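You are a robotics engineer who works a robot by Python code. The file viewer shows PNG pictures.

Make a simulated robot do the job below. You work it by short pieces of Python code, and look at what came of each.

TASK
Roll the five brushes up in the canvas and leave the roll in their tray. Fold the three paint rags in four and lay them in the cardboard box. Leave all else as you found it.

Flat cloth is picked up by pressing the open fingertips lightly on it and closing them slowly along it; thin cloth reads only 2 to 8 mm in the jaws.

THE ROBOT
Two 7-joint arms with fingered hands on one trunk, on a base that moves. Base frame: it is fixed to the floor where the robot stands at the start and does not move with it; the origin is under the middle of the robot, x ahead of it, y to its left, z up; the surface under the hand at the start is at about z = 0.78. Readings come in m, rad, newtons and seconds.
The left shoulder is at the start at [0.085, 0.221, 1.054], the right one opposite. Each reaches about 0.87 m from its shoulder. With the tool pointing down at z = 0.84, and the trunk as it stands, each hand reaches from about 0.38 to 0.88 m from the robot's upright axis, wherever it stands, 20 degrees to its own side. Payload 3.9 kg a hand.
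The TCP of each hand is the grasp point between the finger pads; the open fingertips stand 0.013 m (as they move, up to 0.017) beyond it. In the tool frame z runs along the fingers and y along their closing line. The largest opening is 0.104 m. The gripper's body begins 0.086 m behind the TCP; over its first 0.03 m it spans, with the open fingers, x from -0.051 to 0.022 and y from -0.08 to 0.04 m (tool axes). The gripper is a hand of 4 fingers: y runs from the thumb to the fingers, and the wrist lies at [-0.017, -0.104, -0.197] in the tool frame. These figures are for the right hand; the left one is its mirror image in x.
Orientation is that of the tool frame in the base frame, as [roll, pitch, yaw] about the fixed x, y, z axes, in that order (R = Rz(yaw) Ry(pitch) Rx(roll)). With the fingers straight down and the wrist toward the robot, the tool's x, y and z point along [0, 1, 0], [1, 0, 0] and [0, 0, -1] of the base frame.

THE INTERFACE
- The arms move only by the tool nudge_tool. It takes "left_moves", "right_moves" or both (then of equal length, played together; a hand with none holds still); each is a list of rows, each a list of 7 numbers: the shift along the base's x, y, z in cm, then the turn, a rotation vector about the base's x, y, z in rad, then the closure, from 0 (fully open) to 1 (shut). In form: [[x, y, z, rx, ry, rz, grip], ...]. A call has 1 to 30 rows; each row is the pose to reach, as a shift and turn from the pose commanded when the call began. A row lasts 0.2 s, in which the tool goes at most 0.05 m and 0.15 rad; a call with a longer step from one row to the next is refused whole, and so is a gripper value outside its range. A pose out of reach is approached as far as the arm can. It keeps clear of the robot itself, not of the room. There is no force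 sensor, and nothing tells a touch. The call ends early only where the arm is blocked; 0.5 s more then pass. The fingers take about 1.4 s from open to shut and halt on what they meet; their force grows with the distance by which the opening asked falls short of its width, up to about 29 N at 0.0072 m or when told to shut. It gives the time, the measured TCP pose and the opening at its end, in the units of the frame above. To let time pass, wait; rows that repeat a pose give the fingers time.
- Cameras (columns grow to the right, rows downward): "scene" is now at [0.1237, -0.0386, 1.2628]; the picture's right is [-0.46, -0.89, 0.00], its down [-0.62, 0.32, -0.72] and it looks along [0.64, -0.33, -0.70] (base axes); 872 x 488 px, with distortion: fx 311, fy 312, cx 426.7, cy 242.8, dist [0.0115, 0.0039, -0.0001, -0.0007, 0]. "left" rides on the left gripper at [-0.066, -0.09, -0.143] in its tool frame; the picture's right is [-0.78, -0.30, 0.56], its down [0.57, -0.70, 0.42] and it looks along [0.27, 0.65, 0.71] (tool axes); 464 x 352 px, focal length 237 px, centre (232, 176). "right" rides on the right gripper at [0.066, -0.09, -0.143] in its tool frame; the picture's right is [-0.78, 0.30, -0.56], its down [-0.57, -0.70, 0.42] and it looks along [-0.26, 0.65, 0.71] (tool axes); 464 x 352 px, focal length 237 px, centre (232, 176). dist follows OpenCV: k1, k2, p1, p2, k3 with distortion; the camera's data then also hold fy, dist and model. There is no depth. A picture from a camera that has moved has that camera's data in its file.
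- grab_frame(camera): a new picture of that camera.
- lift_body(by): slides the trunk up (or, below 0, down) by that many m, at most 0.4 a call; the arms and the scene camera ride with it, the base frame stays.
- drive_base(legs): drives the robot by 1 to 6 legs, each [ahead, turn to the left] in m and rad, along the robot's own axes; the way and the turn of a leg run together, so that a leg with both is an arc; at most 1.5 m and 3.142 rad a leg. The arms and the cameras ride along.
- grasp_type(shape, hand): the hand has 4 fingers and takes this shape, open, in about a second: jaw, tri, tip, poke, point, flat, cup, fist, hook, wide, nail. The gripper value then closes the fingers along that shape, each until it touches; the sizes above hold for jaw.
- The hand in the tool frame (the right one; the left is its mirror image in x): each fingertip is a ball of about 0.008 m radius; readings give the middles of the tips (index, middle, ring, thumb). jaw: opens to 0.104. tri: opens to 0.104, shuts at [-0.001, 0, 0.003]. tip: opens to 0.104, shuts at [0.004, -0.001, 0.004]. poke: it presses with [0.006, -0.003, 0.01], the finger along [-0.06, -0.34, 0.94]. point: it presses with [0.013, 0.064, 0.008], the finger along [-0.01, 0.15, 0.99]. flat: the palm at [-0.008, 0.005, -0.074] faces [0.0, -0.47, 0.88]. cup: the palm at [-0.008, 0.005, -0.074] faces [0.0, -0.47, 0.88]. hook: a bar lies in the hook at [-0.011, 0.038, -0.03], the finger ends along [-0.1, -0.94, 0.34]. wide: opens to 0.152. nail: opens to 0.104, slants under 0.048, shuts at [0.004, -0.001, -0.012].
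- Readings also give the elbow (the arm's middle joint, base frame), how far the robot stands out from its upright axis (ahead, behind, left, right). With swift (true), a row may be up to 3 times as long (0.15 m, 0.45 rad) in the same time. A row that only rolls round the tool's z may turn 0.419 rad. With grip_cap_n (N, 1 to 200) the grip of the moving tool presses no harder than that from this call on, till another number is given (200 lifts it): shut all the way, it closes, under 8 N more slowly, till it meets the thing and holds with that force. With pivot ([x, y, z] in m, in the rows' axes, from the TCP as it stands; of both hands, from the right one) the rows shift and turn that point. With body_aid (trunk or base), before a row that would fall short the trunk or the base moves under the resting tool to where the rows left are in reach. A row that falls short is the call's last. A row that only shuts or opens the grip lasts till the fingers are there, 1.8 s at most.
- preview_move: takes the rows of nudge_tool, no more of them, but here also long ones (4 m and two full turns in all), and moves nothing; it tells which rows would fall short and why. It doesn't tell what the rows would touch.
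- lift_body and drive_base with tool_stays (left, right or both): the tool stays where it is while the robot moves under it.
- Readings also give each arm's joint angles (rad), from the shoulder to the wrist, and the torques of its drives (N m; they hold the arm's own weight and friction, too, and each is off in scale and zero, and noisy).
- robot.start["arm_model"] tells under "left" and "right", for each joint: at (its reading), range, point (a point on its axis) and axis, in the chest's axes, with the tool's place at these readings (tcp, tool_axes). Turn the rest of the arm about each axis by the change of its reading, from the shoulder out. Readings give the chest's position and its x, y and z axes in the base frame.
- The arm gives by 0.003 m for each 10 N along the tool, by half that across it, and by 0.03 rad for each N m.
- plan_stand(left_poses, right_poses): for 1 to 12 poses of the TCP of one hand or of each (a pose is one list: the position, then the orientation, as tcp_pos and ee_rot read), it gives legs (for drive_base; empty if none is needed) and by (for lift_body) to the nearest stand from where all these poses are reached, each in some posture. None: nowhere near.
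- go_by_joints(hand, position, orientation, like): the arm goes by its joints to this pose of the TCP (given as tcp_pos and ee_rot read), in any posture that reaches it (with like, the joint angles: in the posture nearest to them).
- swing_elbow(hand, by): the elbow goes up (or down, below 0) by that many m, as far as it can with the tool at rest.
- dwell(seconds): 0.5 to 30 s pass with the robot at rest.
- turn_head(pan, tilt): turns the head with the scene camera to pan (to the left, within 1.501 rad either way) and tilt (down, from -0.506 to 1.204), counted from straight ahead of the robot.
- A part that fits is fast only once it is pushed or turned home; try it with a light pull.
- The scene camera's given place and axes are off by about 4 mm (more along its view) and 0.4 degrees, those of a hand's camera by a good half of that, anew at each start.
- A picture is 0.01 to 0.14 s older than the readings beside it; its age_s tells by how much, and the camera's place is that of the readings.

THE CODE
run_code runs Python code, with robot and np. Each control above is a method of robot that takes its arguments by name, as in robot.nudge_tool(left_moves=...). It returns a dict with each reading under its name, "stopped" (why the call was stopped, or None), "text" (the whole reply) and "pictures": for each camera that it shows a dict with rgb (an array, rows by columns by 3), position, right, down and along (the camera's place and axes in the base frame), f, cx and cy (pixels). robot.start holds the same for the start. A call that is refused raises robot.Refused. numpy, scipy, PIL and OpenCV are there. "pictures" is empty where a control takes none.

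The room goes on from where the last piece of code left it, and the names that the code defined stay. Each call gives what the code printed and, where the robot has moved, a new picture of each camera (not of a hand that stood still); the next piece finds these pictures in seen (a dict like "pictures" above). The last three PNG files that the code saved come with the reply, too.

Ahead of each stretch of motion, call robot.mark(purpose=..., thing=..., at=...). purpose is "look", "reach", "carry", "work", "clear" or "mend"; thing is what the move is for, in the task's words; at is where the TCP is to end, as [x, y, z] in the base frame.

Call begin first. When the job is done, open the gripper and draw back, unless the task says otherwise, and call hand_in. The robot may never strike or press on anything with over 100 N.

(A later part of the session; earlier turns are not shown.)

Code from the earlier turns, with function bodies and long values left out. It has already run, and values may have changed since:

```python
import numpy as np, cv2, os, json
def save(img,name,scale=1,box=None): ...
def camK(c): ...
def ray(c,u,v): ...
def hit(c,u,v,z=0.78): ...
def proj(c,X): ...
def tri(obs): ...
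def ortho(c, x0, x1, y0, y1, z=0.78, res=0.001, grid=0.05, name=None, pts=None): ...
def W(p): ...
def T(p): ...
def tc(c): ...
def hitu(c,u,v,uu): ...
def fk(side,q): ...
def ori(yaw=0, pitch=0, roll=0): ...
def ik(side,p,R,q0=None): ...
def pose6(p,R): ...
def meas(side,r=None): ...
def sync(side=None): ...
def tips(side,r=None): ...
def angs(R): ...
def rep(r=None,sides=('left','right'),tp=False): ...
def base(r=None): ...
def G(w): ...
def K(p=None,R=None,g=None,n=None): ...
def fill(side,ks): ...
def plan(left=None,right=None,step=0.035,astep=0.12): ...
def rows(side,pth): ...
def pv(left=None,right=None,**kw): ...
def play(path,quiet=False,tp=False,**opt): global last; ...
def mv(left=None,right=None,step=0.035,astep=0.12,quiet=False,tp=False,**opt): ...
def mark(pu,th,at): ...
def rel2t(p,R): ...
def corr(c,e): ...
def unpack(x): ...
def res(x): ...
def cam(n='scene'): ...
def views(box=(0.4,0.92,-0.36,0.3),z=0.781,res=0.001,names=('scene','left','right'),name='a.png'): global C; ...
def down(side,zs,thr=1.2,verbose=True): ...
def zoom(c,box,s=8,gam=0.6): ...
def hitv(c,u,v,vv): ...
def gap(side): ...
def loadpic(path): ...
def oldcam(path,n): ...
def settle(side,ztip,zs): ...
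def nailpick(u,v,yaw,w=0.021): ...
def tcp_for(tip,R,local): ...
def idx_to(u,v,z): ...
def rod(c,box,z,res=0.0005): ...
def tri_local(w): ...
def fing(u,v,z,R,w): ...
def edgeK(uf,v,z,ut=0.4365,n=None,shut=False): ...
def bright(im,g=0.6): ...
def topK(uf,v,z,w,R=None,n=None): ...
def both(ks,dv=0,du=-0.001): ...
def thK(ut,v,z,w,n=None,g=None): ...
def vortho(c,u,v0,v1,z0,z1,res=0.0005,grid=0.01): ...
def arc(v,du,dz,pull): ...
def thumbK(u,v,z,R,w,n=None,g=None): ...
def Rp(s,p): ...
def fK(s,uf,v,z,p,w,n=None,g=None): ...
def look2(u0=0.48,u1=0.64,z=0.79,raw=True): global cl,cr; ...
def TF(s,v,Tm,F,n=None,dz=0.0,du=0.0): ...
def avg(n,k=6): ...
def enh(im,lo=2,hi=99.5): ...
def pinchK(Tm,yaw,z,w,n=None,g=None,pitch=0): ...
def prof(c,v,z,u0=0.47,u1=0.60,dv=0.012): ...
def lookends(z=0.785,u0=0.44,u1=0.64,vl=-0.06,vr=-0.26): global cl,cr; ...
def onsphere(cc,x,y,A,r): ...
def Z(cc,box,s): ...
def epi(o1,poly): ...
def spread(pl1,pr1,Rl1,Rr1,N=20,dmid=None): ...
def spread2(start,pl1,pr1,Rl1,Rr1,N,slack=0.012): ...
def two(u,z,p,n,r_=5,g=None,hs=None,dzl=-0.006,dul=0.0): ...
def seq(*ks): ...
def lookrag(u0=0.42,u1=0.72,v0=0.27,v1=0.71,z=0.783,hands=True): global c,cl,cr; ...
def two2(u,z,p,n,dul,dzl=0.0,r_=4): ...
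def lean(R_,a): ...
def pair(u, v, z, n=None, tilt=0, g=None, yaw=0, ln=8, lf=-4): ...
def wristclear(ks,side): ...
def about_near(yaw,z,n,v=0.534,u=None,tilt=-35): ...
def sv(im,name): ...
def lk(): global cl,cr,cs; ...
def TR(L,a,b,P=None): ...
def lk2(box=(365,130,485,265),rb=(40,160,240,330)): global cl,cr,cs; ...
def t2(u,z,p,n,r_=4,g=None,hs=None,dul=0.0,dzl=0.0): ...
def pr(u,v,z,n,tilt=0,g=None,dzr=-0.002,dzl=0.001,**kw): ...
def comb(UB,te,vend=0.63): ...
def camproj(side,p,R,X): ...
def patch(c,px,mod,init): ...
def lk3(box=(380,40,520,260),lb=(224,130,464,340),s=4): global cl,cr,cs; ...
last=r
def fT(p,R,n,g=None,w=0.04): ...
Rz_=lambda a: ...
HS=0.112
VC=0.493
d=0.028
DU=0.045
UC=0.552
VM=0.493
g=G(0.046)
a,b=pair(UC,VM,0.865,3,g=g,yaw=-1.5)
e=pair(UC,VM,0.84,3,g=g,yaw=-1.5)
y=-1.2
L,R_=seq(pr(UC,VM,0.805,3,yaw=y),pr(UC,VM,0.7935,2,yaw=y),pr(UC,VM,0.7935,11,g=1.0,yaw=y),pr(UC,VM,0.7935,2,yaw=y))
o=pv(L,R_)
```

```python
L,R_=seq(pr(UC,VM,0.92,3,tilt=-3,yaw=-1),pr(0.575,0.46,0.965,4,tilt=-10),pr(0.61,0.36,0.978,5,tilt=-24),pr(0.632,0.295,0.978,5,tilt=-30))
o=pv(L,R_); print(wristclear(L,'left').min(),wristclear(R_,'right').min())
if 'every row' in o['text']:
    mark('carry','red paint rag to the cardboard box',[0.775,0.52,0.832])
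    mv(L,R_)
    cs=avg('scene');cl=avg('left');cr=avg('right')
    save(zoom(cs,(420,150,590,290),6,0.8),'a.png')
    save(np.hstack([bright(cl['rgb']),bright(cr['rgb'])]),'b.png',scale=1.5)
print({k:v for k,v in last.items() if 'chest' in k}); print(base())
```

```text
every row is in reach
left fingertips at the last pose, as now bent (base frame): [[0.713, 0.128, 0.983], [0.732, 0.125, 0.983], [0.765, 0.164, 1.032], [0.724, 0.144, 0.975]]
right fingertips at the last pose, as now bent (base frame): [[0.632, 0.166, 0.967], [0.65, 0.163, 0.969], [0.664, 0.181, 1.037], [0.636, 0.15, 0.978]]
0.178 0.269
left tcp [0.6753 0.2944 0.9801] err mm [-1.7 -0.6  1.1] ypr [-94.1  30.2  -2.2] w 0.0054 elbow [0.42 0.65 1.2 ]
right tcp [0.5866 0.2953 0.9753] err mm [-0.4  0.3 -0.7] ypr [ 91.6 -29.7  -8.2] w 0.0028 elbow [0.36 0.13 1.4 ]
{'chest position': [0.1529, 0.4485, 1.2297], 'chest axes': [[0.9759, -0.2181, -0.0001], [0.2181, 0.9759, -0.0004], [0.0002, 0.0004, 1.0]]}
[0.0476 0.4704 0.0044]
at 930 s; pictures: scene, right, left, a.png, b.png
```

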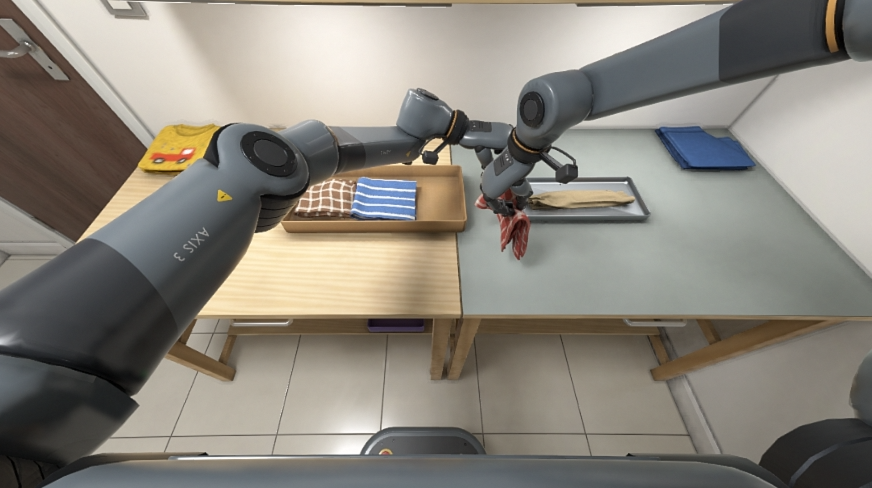

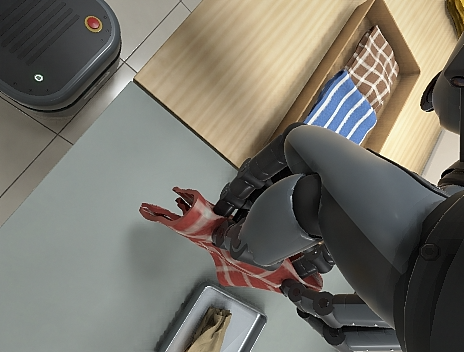

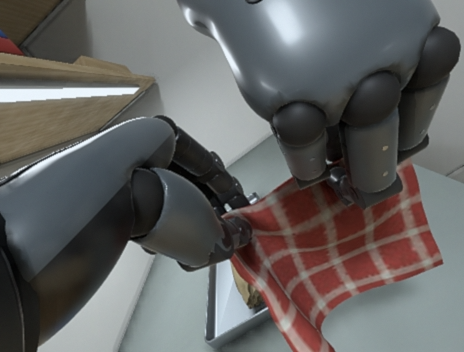

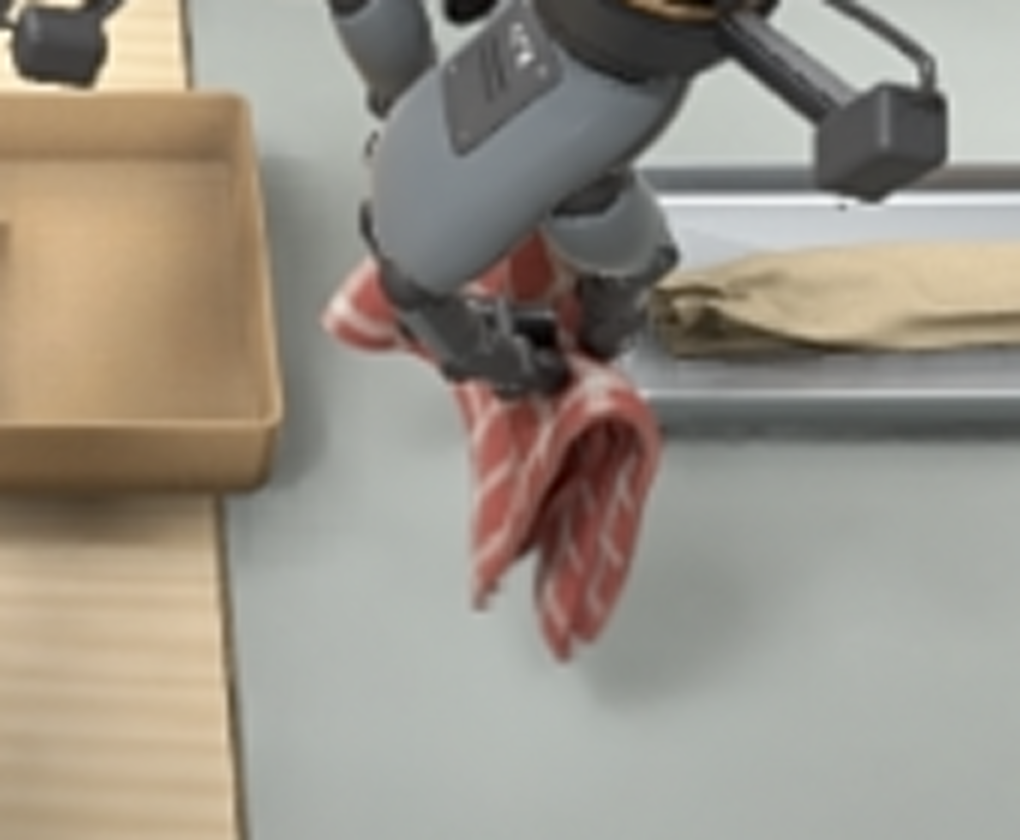

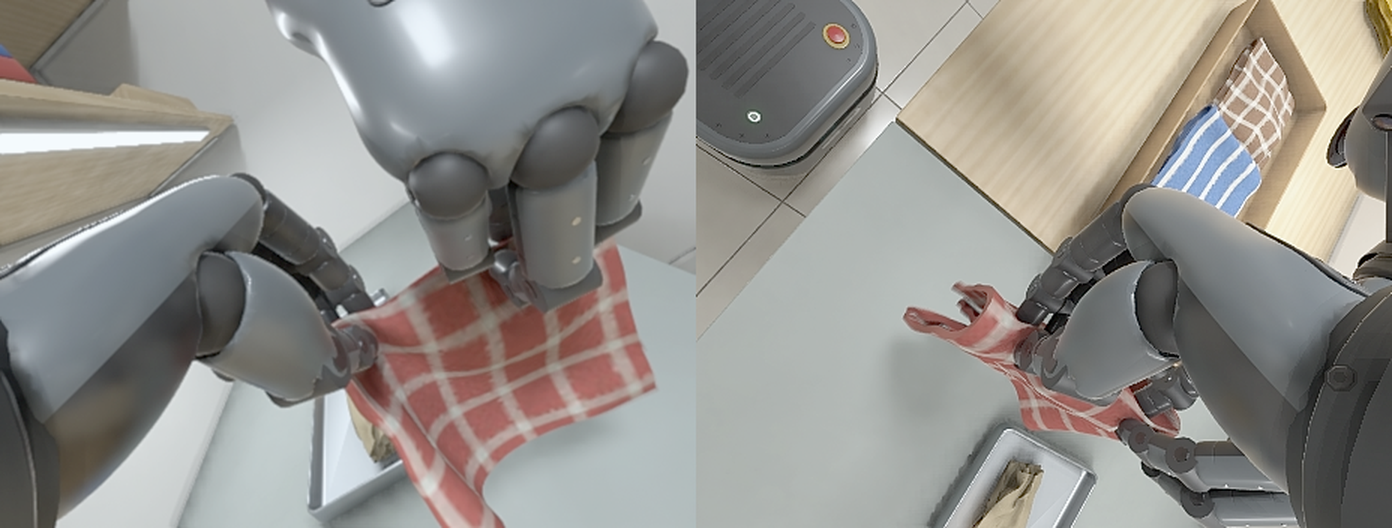

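```python
a=Z(cs,(420,150,590,290),6)
print('near-left',tri([a(482,608),(cl,655/1.5,388/1.5)]))
print('near-left',tri([a(482,608),(cr,(955-696)/1.5,287/1.5)]))
print('near-right',tri([a(565,660),(cr,(905-696)/1.5,315/1.5)]))
save(zoom(cr,(120,170,340,310),5,0.7),'a.png')
save(zoom(cl,(200,140,464,352),4,0.7),'b.png')
for z in (0.85,0.86,0.87,0.88): print(z,hit(*a(325,322),z=z))
```

```text
near-left (array([0.5665, 0.2999, 0.852 ]), [0.0034275913103435896, 0.0034275913103436586])
near-left (array([0.575 , 0.2956, 0.8331]), [0.0027339124846266875, 0.0027339124846268085])
near-right (array([0.5605, 0.2573, 0.8169]), [0.007432928385498451, 0.00743292838549833])
0.85 [0.7094 0.3493 0.85  ]
0.86 [0.7002 0.3514 0.86  ]
0.87 [0.6909 0.3534 0.87  ]
0.88 [0.6817 0.3555 0.88  ]
at 930 s; pictures: a.png, b.png
```

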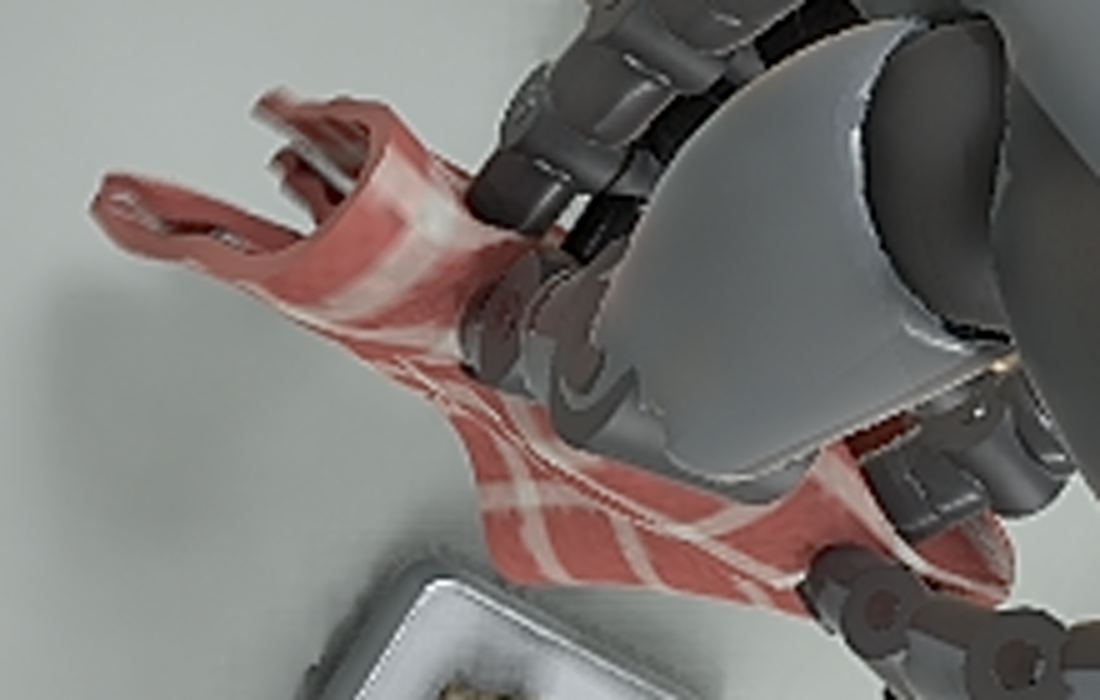

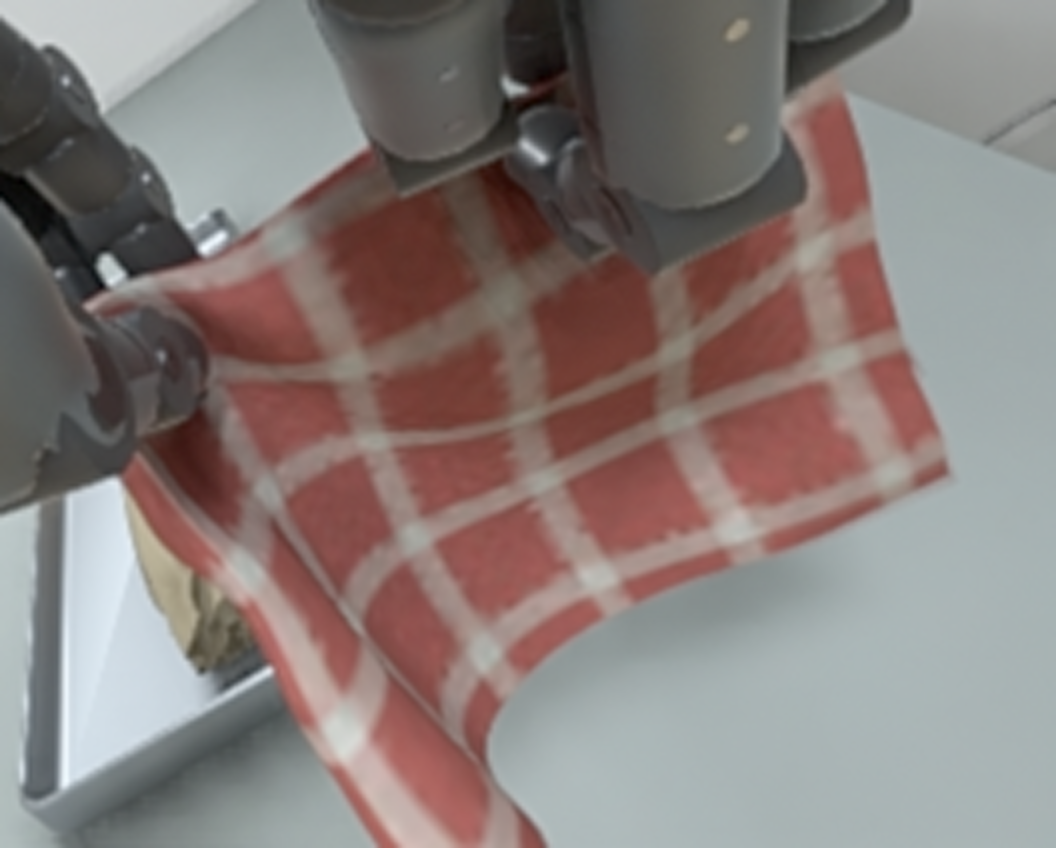

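```python
mark('carry','red paint rag to the cardboard box',[0.775,0.52,0.832])
last=robot.drive_base(legs=[[0.138,0]]); print(last['stopped']); sync(); print(base(),meas('left')[0],meas('right')[0])
last=robot.lift_body(by=-0.045); print(last['stopped']); sync(); print(meas('left')[0],meas('right')[0],last['chest position'])
cs=avg('scene');cl=avg('left');cr=avg('right')
save(cs['rgb'],'a.png',scale=2,box=(220,120,700,400))
save(np.hstack([bright(cl['rgb']),bright(cr['rgb'])]),'b.png',scale=1.5)
UB=0.776
L,R_=seq(pr(UB,0.36,0.922,4,tilt=-30),pr(UB,0.42,0.897,4,tilt=-31),pr(UB,0.465,0.865,3,tilt=-32),pr(UB,0.495,0.843,3,tilt=-28),pr(UB,0.52,0.834,3,tilt=-24))
o=pv(L,R_); print(wristclear(L,'left').min(),wristclear(R_,'right').min())
```

```text
None
[0.1882 0.4719 0.0044] [0.8113 0.2935 0.9803] [0.7227 0.2951 0.9763]
None
[0.8129 0.2937 0.9352] [0.7244 0.2933 0.9316] [0.2868, 0.4177, 1.1856]
every row is in reach
left fingertips at the last pose, as now bent (base frame): [[0.905, 0.314, 0.837], [0.924, 0.312, 0.836], [0.957, 0.345, 0.89], [0.917, 0.331, 0.831]]
right fingertips at the last pose, as now bent (base frame): [[0.823, 0.354, 0.822], [0.841, 0.35, 0.826], [0.854, 0.363, 0.895], [0.826, 0.336, 0.833]]
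0.171 0.146
at 934 s; pictures: scene, right, left, a.png, b.png
```

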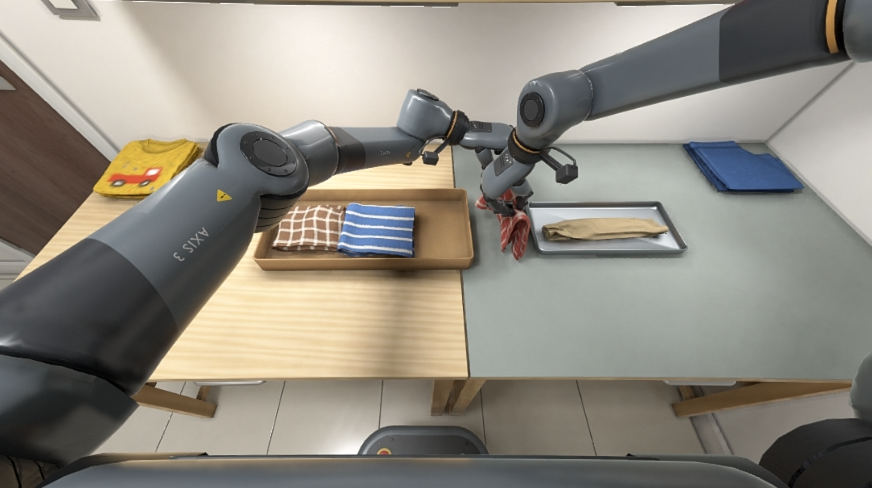

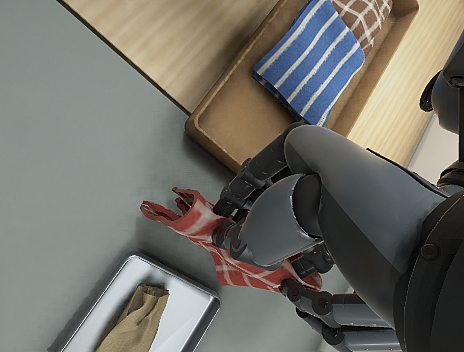

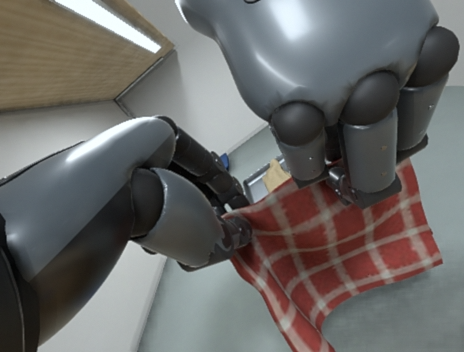

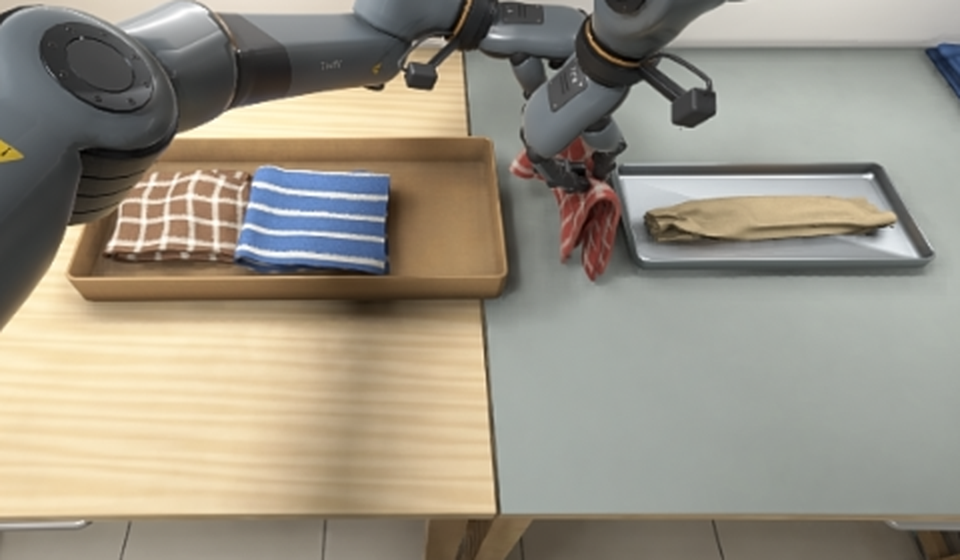

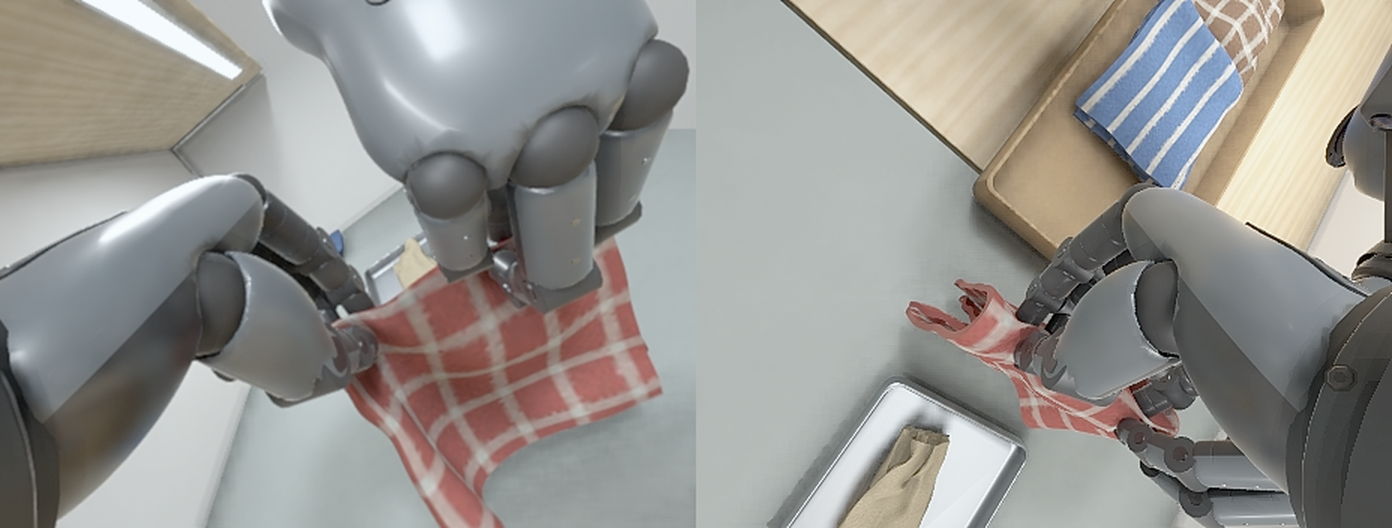

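```python
UB=0.775
L,R_=seq(pr(UB,0.36,0.922,4,tilt=-30),pr(UB,0.42,0.897,4,tilt=-31),pr(UB,0.465,0.865,3,tilt=-32))
mv(L,R_)
cs=avg('scene');cl=avg('left');cr=avg('right')
save(cs['rgb'],'a.png',scale=5,box=(370,150,560,290))
save(np.hstack([bright(cl['rgb']),bright(cr['rgb'])]),'b.png',scale=1.5)
```

```text
left tcp [0.8206 0.466  0.8649] err mm [ 0.6  1.  -1.1] ypr [-94.2  32.2  -2. ] w 0.0053 elbow [0.55 0.75 1.12]
right tcp [0.731  0.4682 0.8601] err mm [ 1.   3.2 -2.9] ypr [ 92.2 -32.1  -8.2] w 0.0028 elbow [0.56 0.26 1.29]
at 939 s; pictures: scene, right, left, a.png, b.png
```

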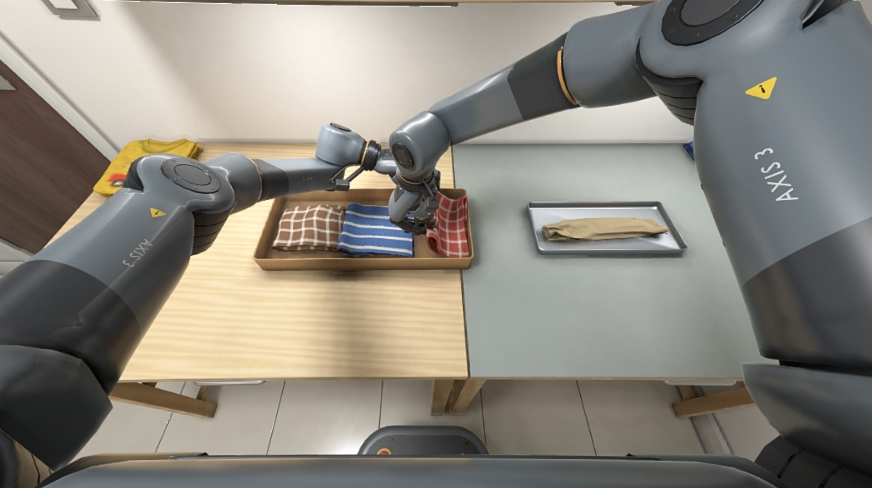

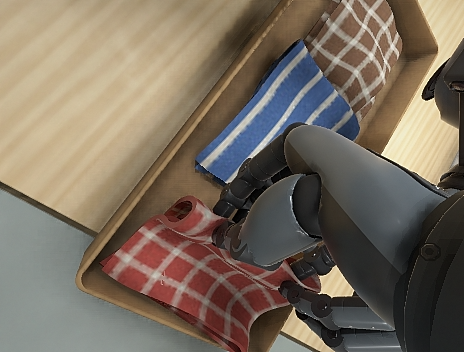

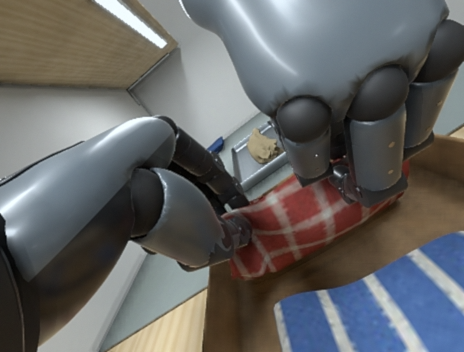

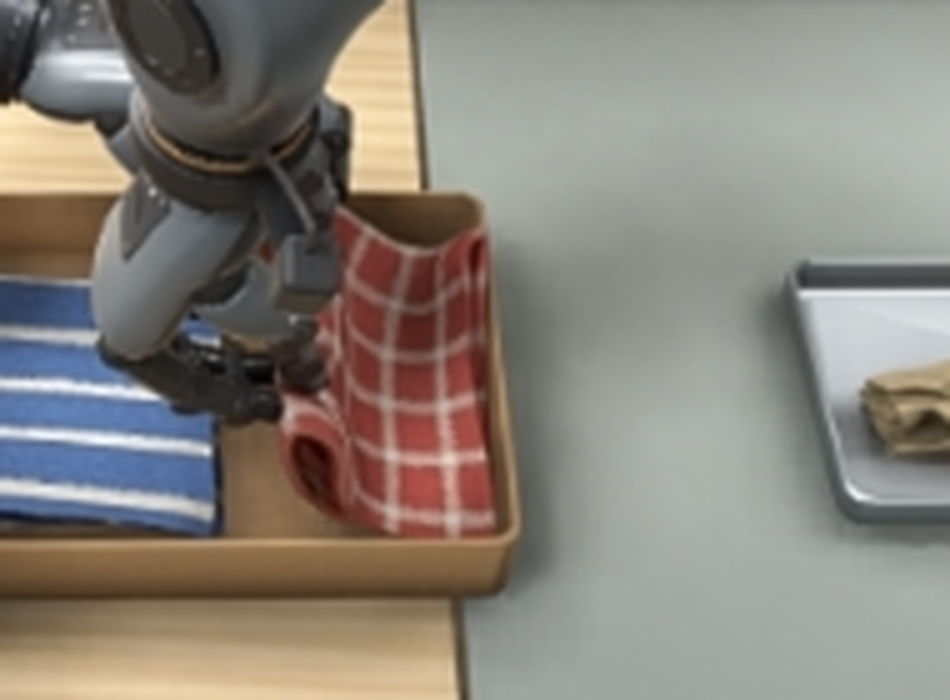

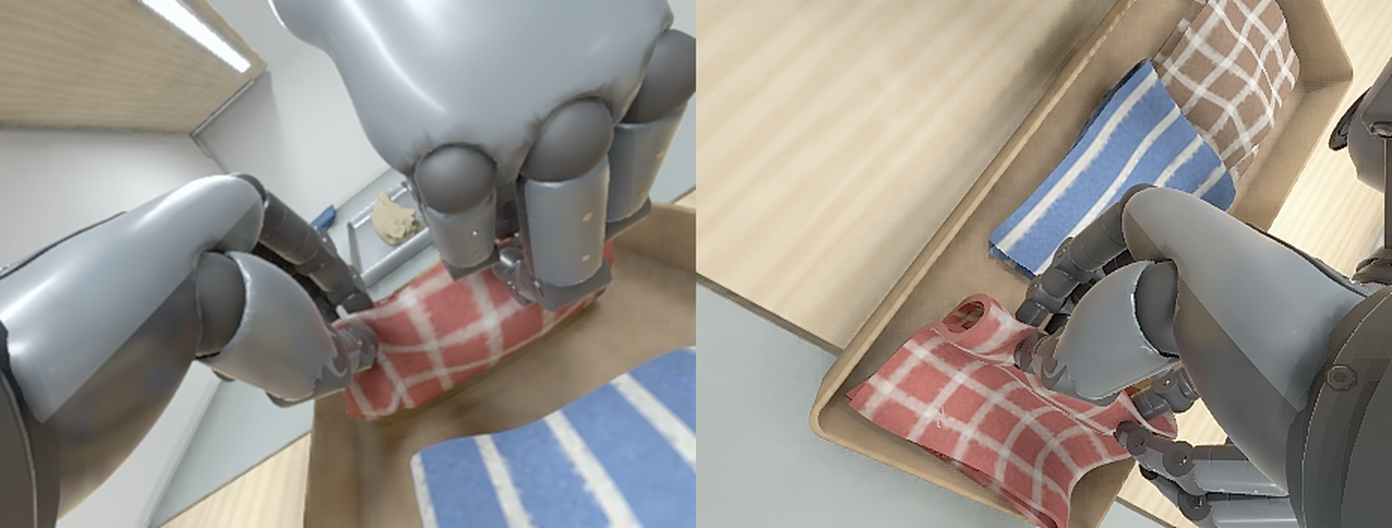

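```python
UB=0.777
L,R_=seq(pr(UB,0.498,0.845,3,tilt=-29),pr(UB,0.527,0.832,4,tilt=-24))
mv(L,R_)
cs=avg('scene');cl=avg('left');cr=avg('right')
save(cs['rgb'],'a.png',scale=5,box=(340,150,530,290))
save(np.hstack([bright(cl['rgb']),bright(cr['rgb'])]),'b.png',scale=1.5)
save(np.hstack([ortho(c,0.64,0.90,0.33,0.62,z=0.797,res=0.0005,grid=0.02) for c in (cs,cr)]),'c.png')
```

```text
left tcp [0.8223 0.526  0.832 ] err mm [ 0.3 -1.  -1. ] ypr [-94.   24.3  -2.9] w 0.0052 elbow [0.55 0.75 1.11]
right tcp [0.7339 0.527  0.8291] err mm [ 1.9 -0.  -0.9] ypr [ 90.8 -24.2  -8.1] w 0.0028 elbow [0.57 0.27 1.24]
at 940 s; pictures: scene, right, left, a.png, b.png, c.png
```

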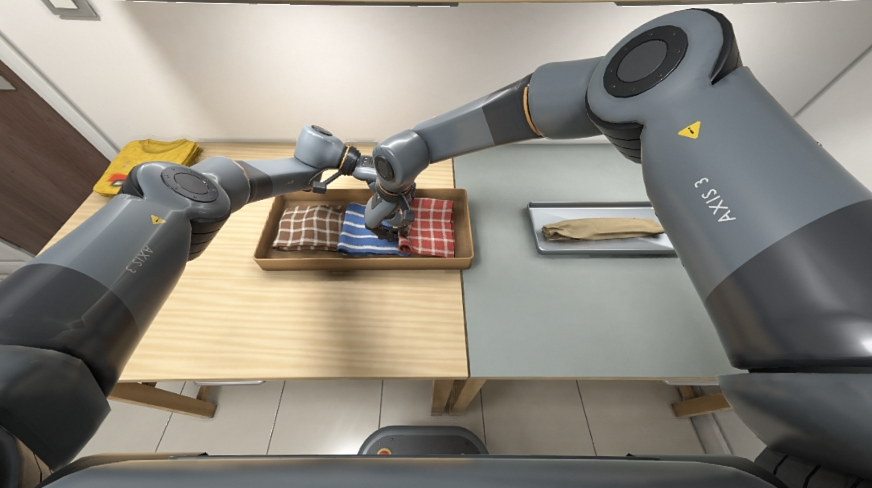

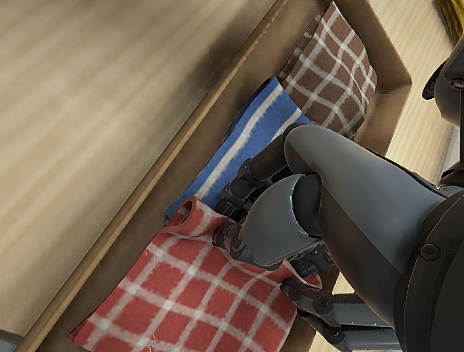

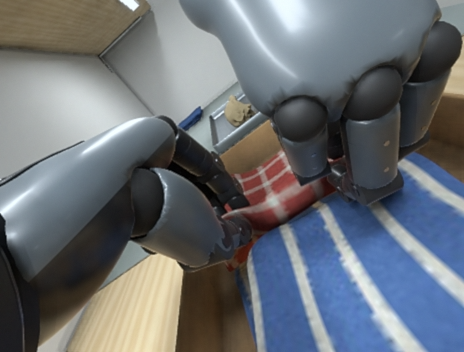

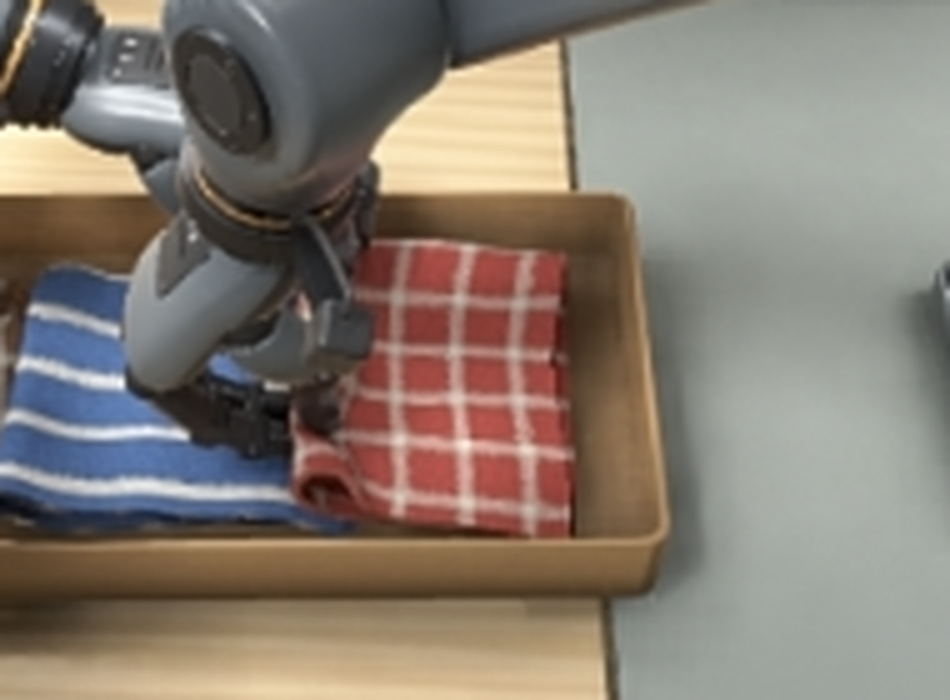

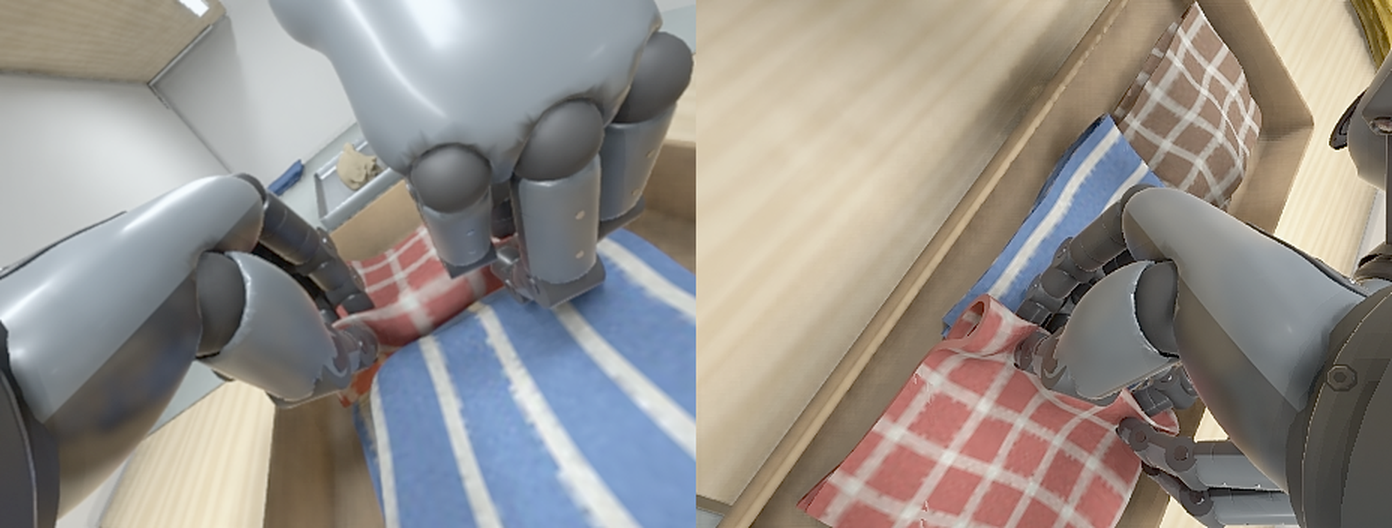

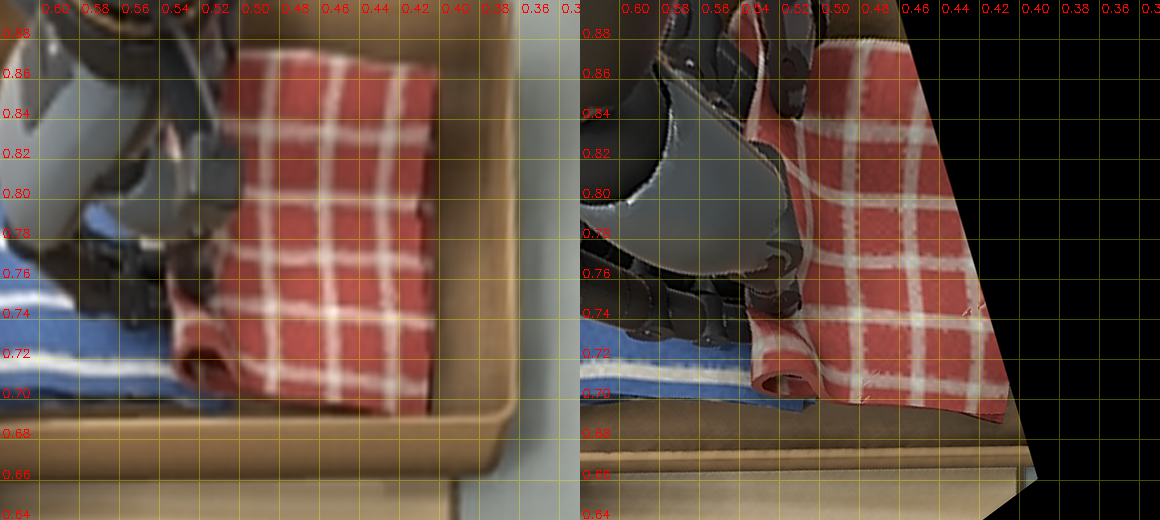

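```python
L,R_=seq(pr(UB,0.530,0.834,3,tilt=-18,g=G(0.036)),pr(UB,0.534,0.888,3,tilt=-15,g=G(0.045)))
L2=L+[K([0.80,0.66,0.94],ori(-75,20),None,5),K([0.76,0.80,0.97],ori(-55,28),None,5)]
R2=R_+[K([0.725,0.44,0.93],ori(75,0),None,5),K([0.70,0.30,0.96],ori(55,15),None,5)]
o=pv(L2,R2); print(wristclear(L2,'left').min(),wristclear(R2,'right').min())
if 'every row' in o['text'] and min(wristclear(L2,'left').min(),wristclear(R2,'right').min())>0.1:
    mark('clear','red paint rag',[0.73,0.55,0.96])
    mv(L2,R2)
    cs=avg('scene');cl=avg('left');cr=avg('right')
    save(cs['rgb'],'a.png',scale=5,box=(240,170,490,290))
    save(np.hstack([bright(cl['rgb']),bright(cr['rgb'])]),'b.png',scale=1.5)
    save(ortho(cs,0.64,0.90,0.33,0.88,z=0.80,res=0.0005,grid=0.02),'c.png')
```

```text
every row is in reach
left fingertips at the last pose, as now bent (base frame): [[0.916, 0.597, 0.972], [0.933, 0.606, 0.972], [0.934, 0.654, 1.024], [0.916, 0.616, 0.965]]
right fingertips at the last pose, as now bent (base frame): [[0.751, 0.151, 0.957], [0.764, 0.137, 0.957], [0.755, 0.102, 1.02], [0.743, 0.131, 0.954]]
0.146 0.156
left tcp [0.7595 0.7982 0.9673] err mm [-0.5 -1.8 -2.7] ypr [-55.1  27.8   0. ] w 0.0441 elbow [0.36 0.96 1.25]
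right tcp [0.6994 0.3015 0.9597] err mm [-0.6  1.5 -0.3] ypr [55.  14.9 -0.1] w 0.0438 elbow [ 0.37 -0.02  1.25]
at 945 s; pictures: scene, right, left, a.png, b.png, c.png
```

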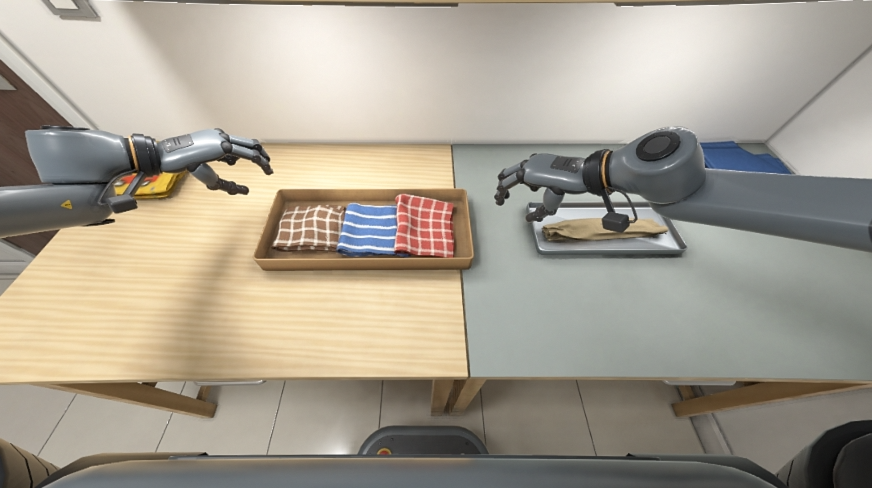

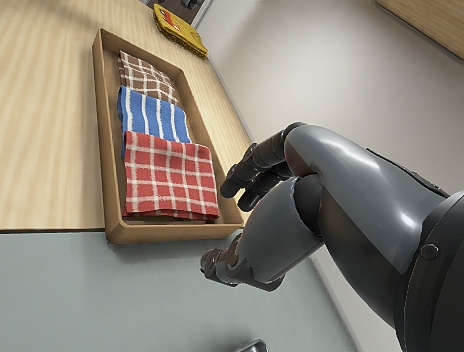

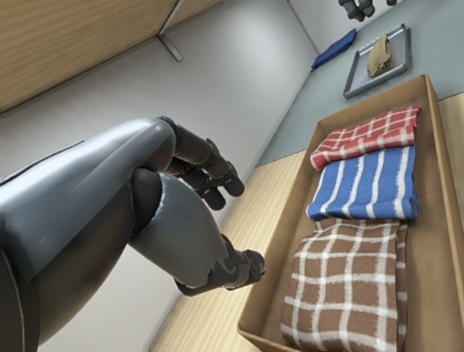

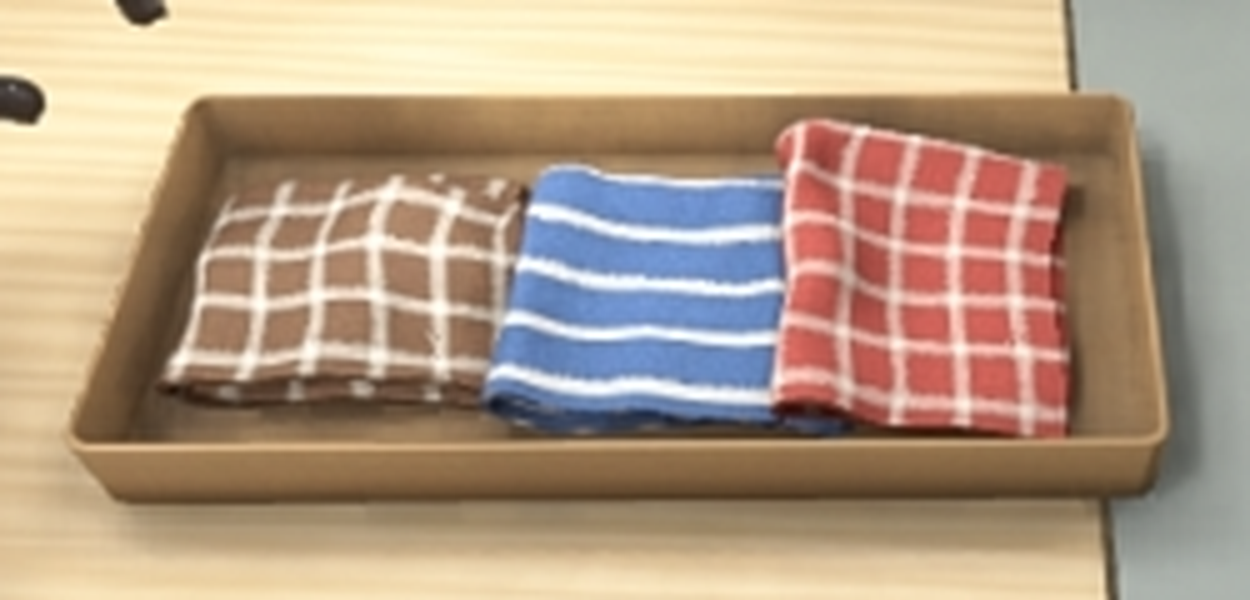

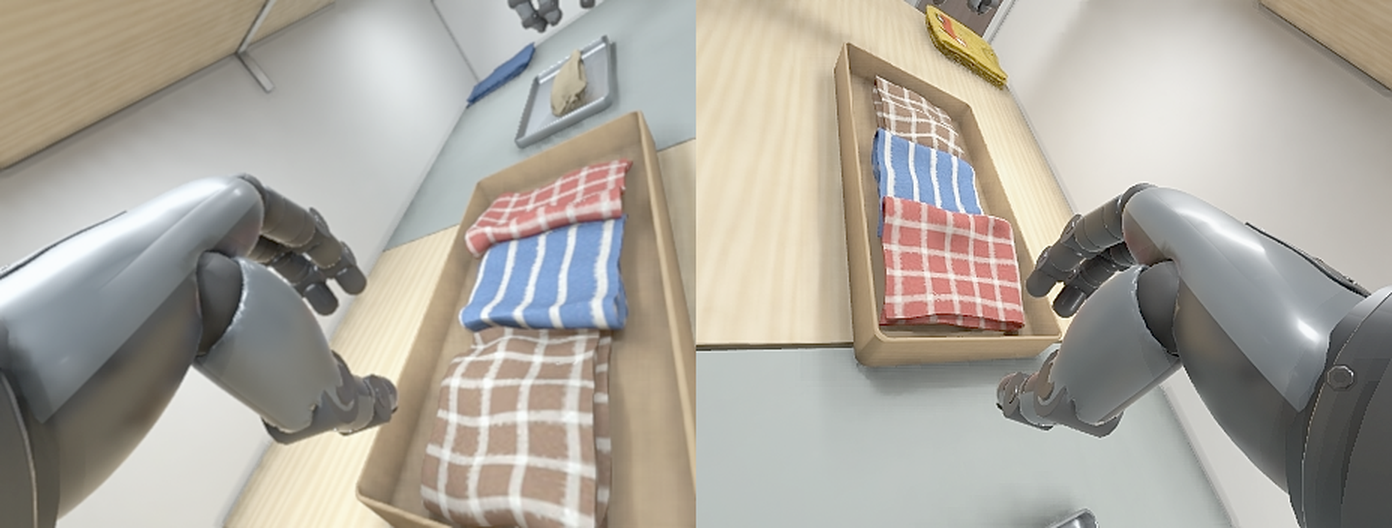

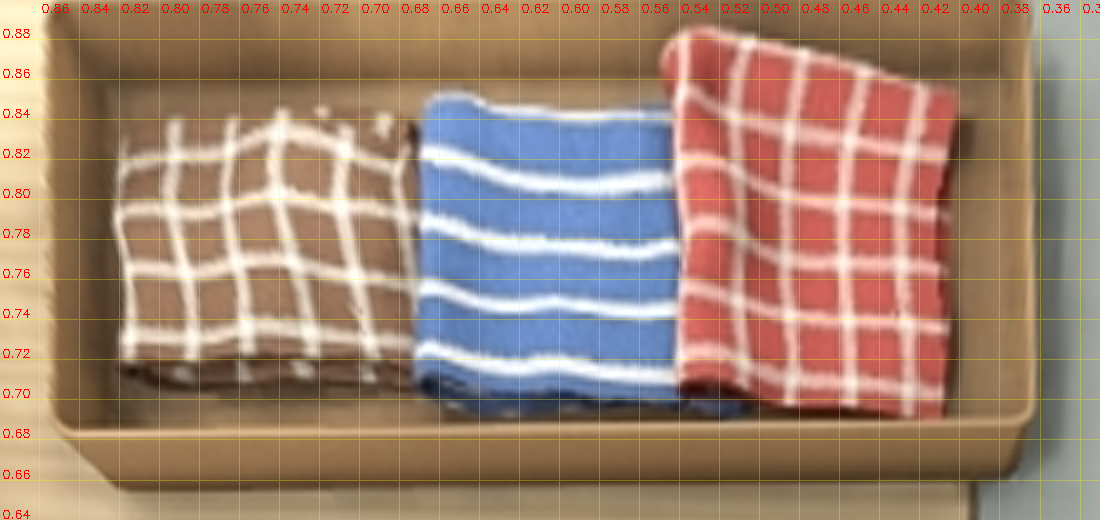

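```python
cl=avg('left',10);cr=avg('right',10);cs=avg('scene',10)
save(zoom(cl,(260,90,450,352),4,0.8),'a.png')
save(zoom(cr,(90,30,250,250),5,0.8),'b.png')
save(zoom(cs,(260,185,400,270),9,0.8),'c.png')
```

```text
at 945 s; pictures: a.png, b.png, c.png
```

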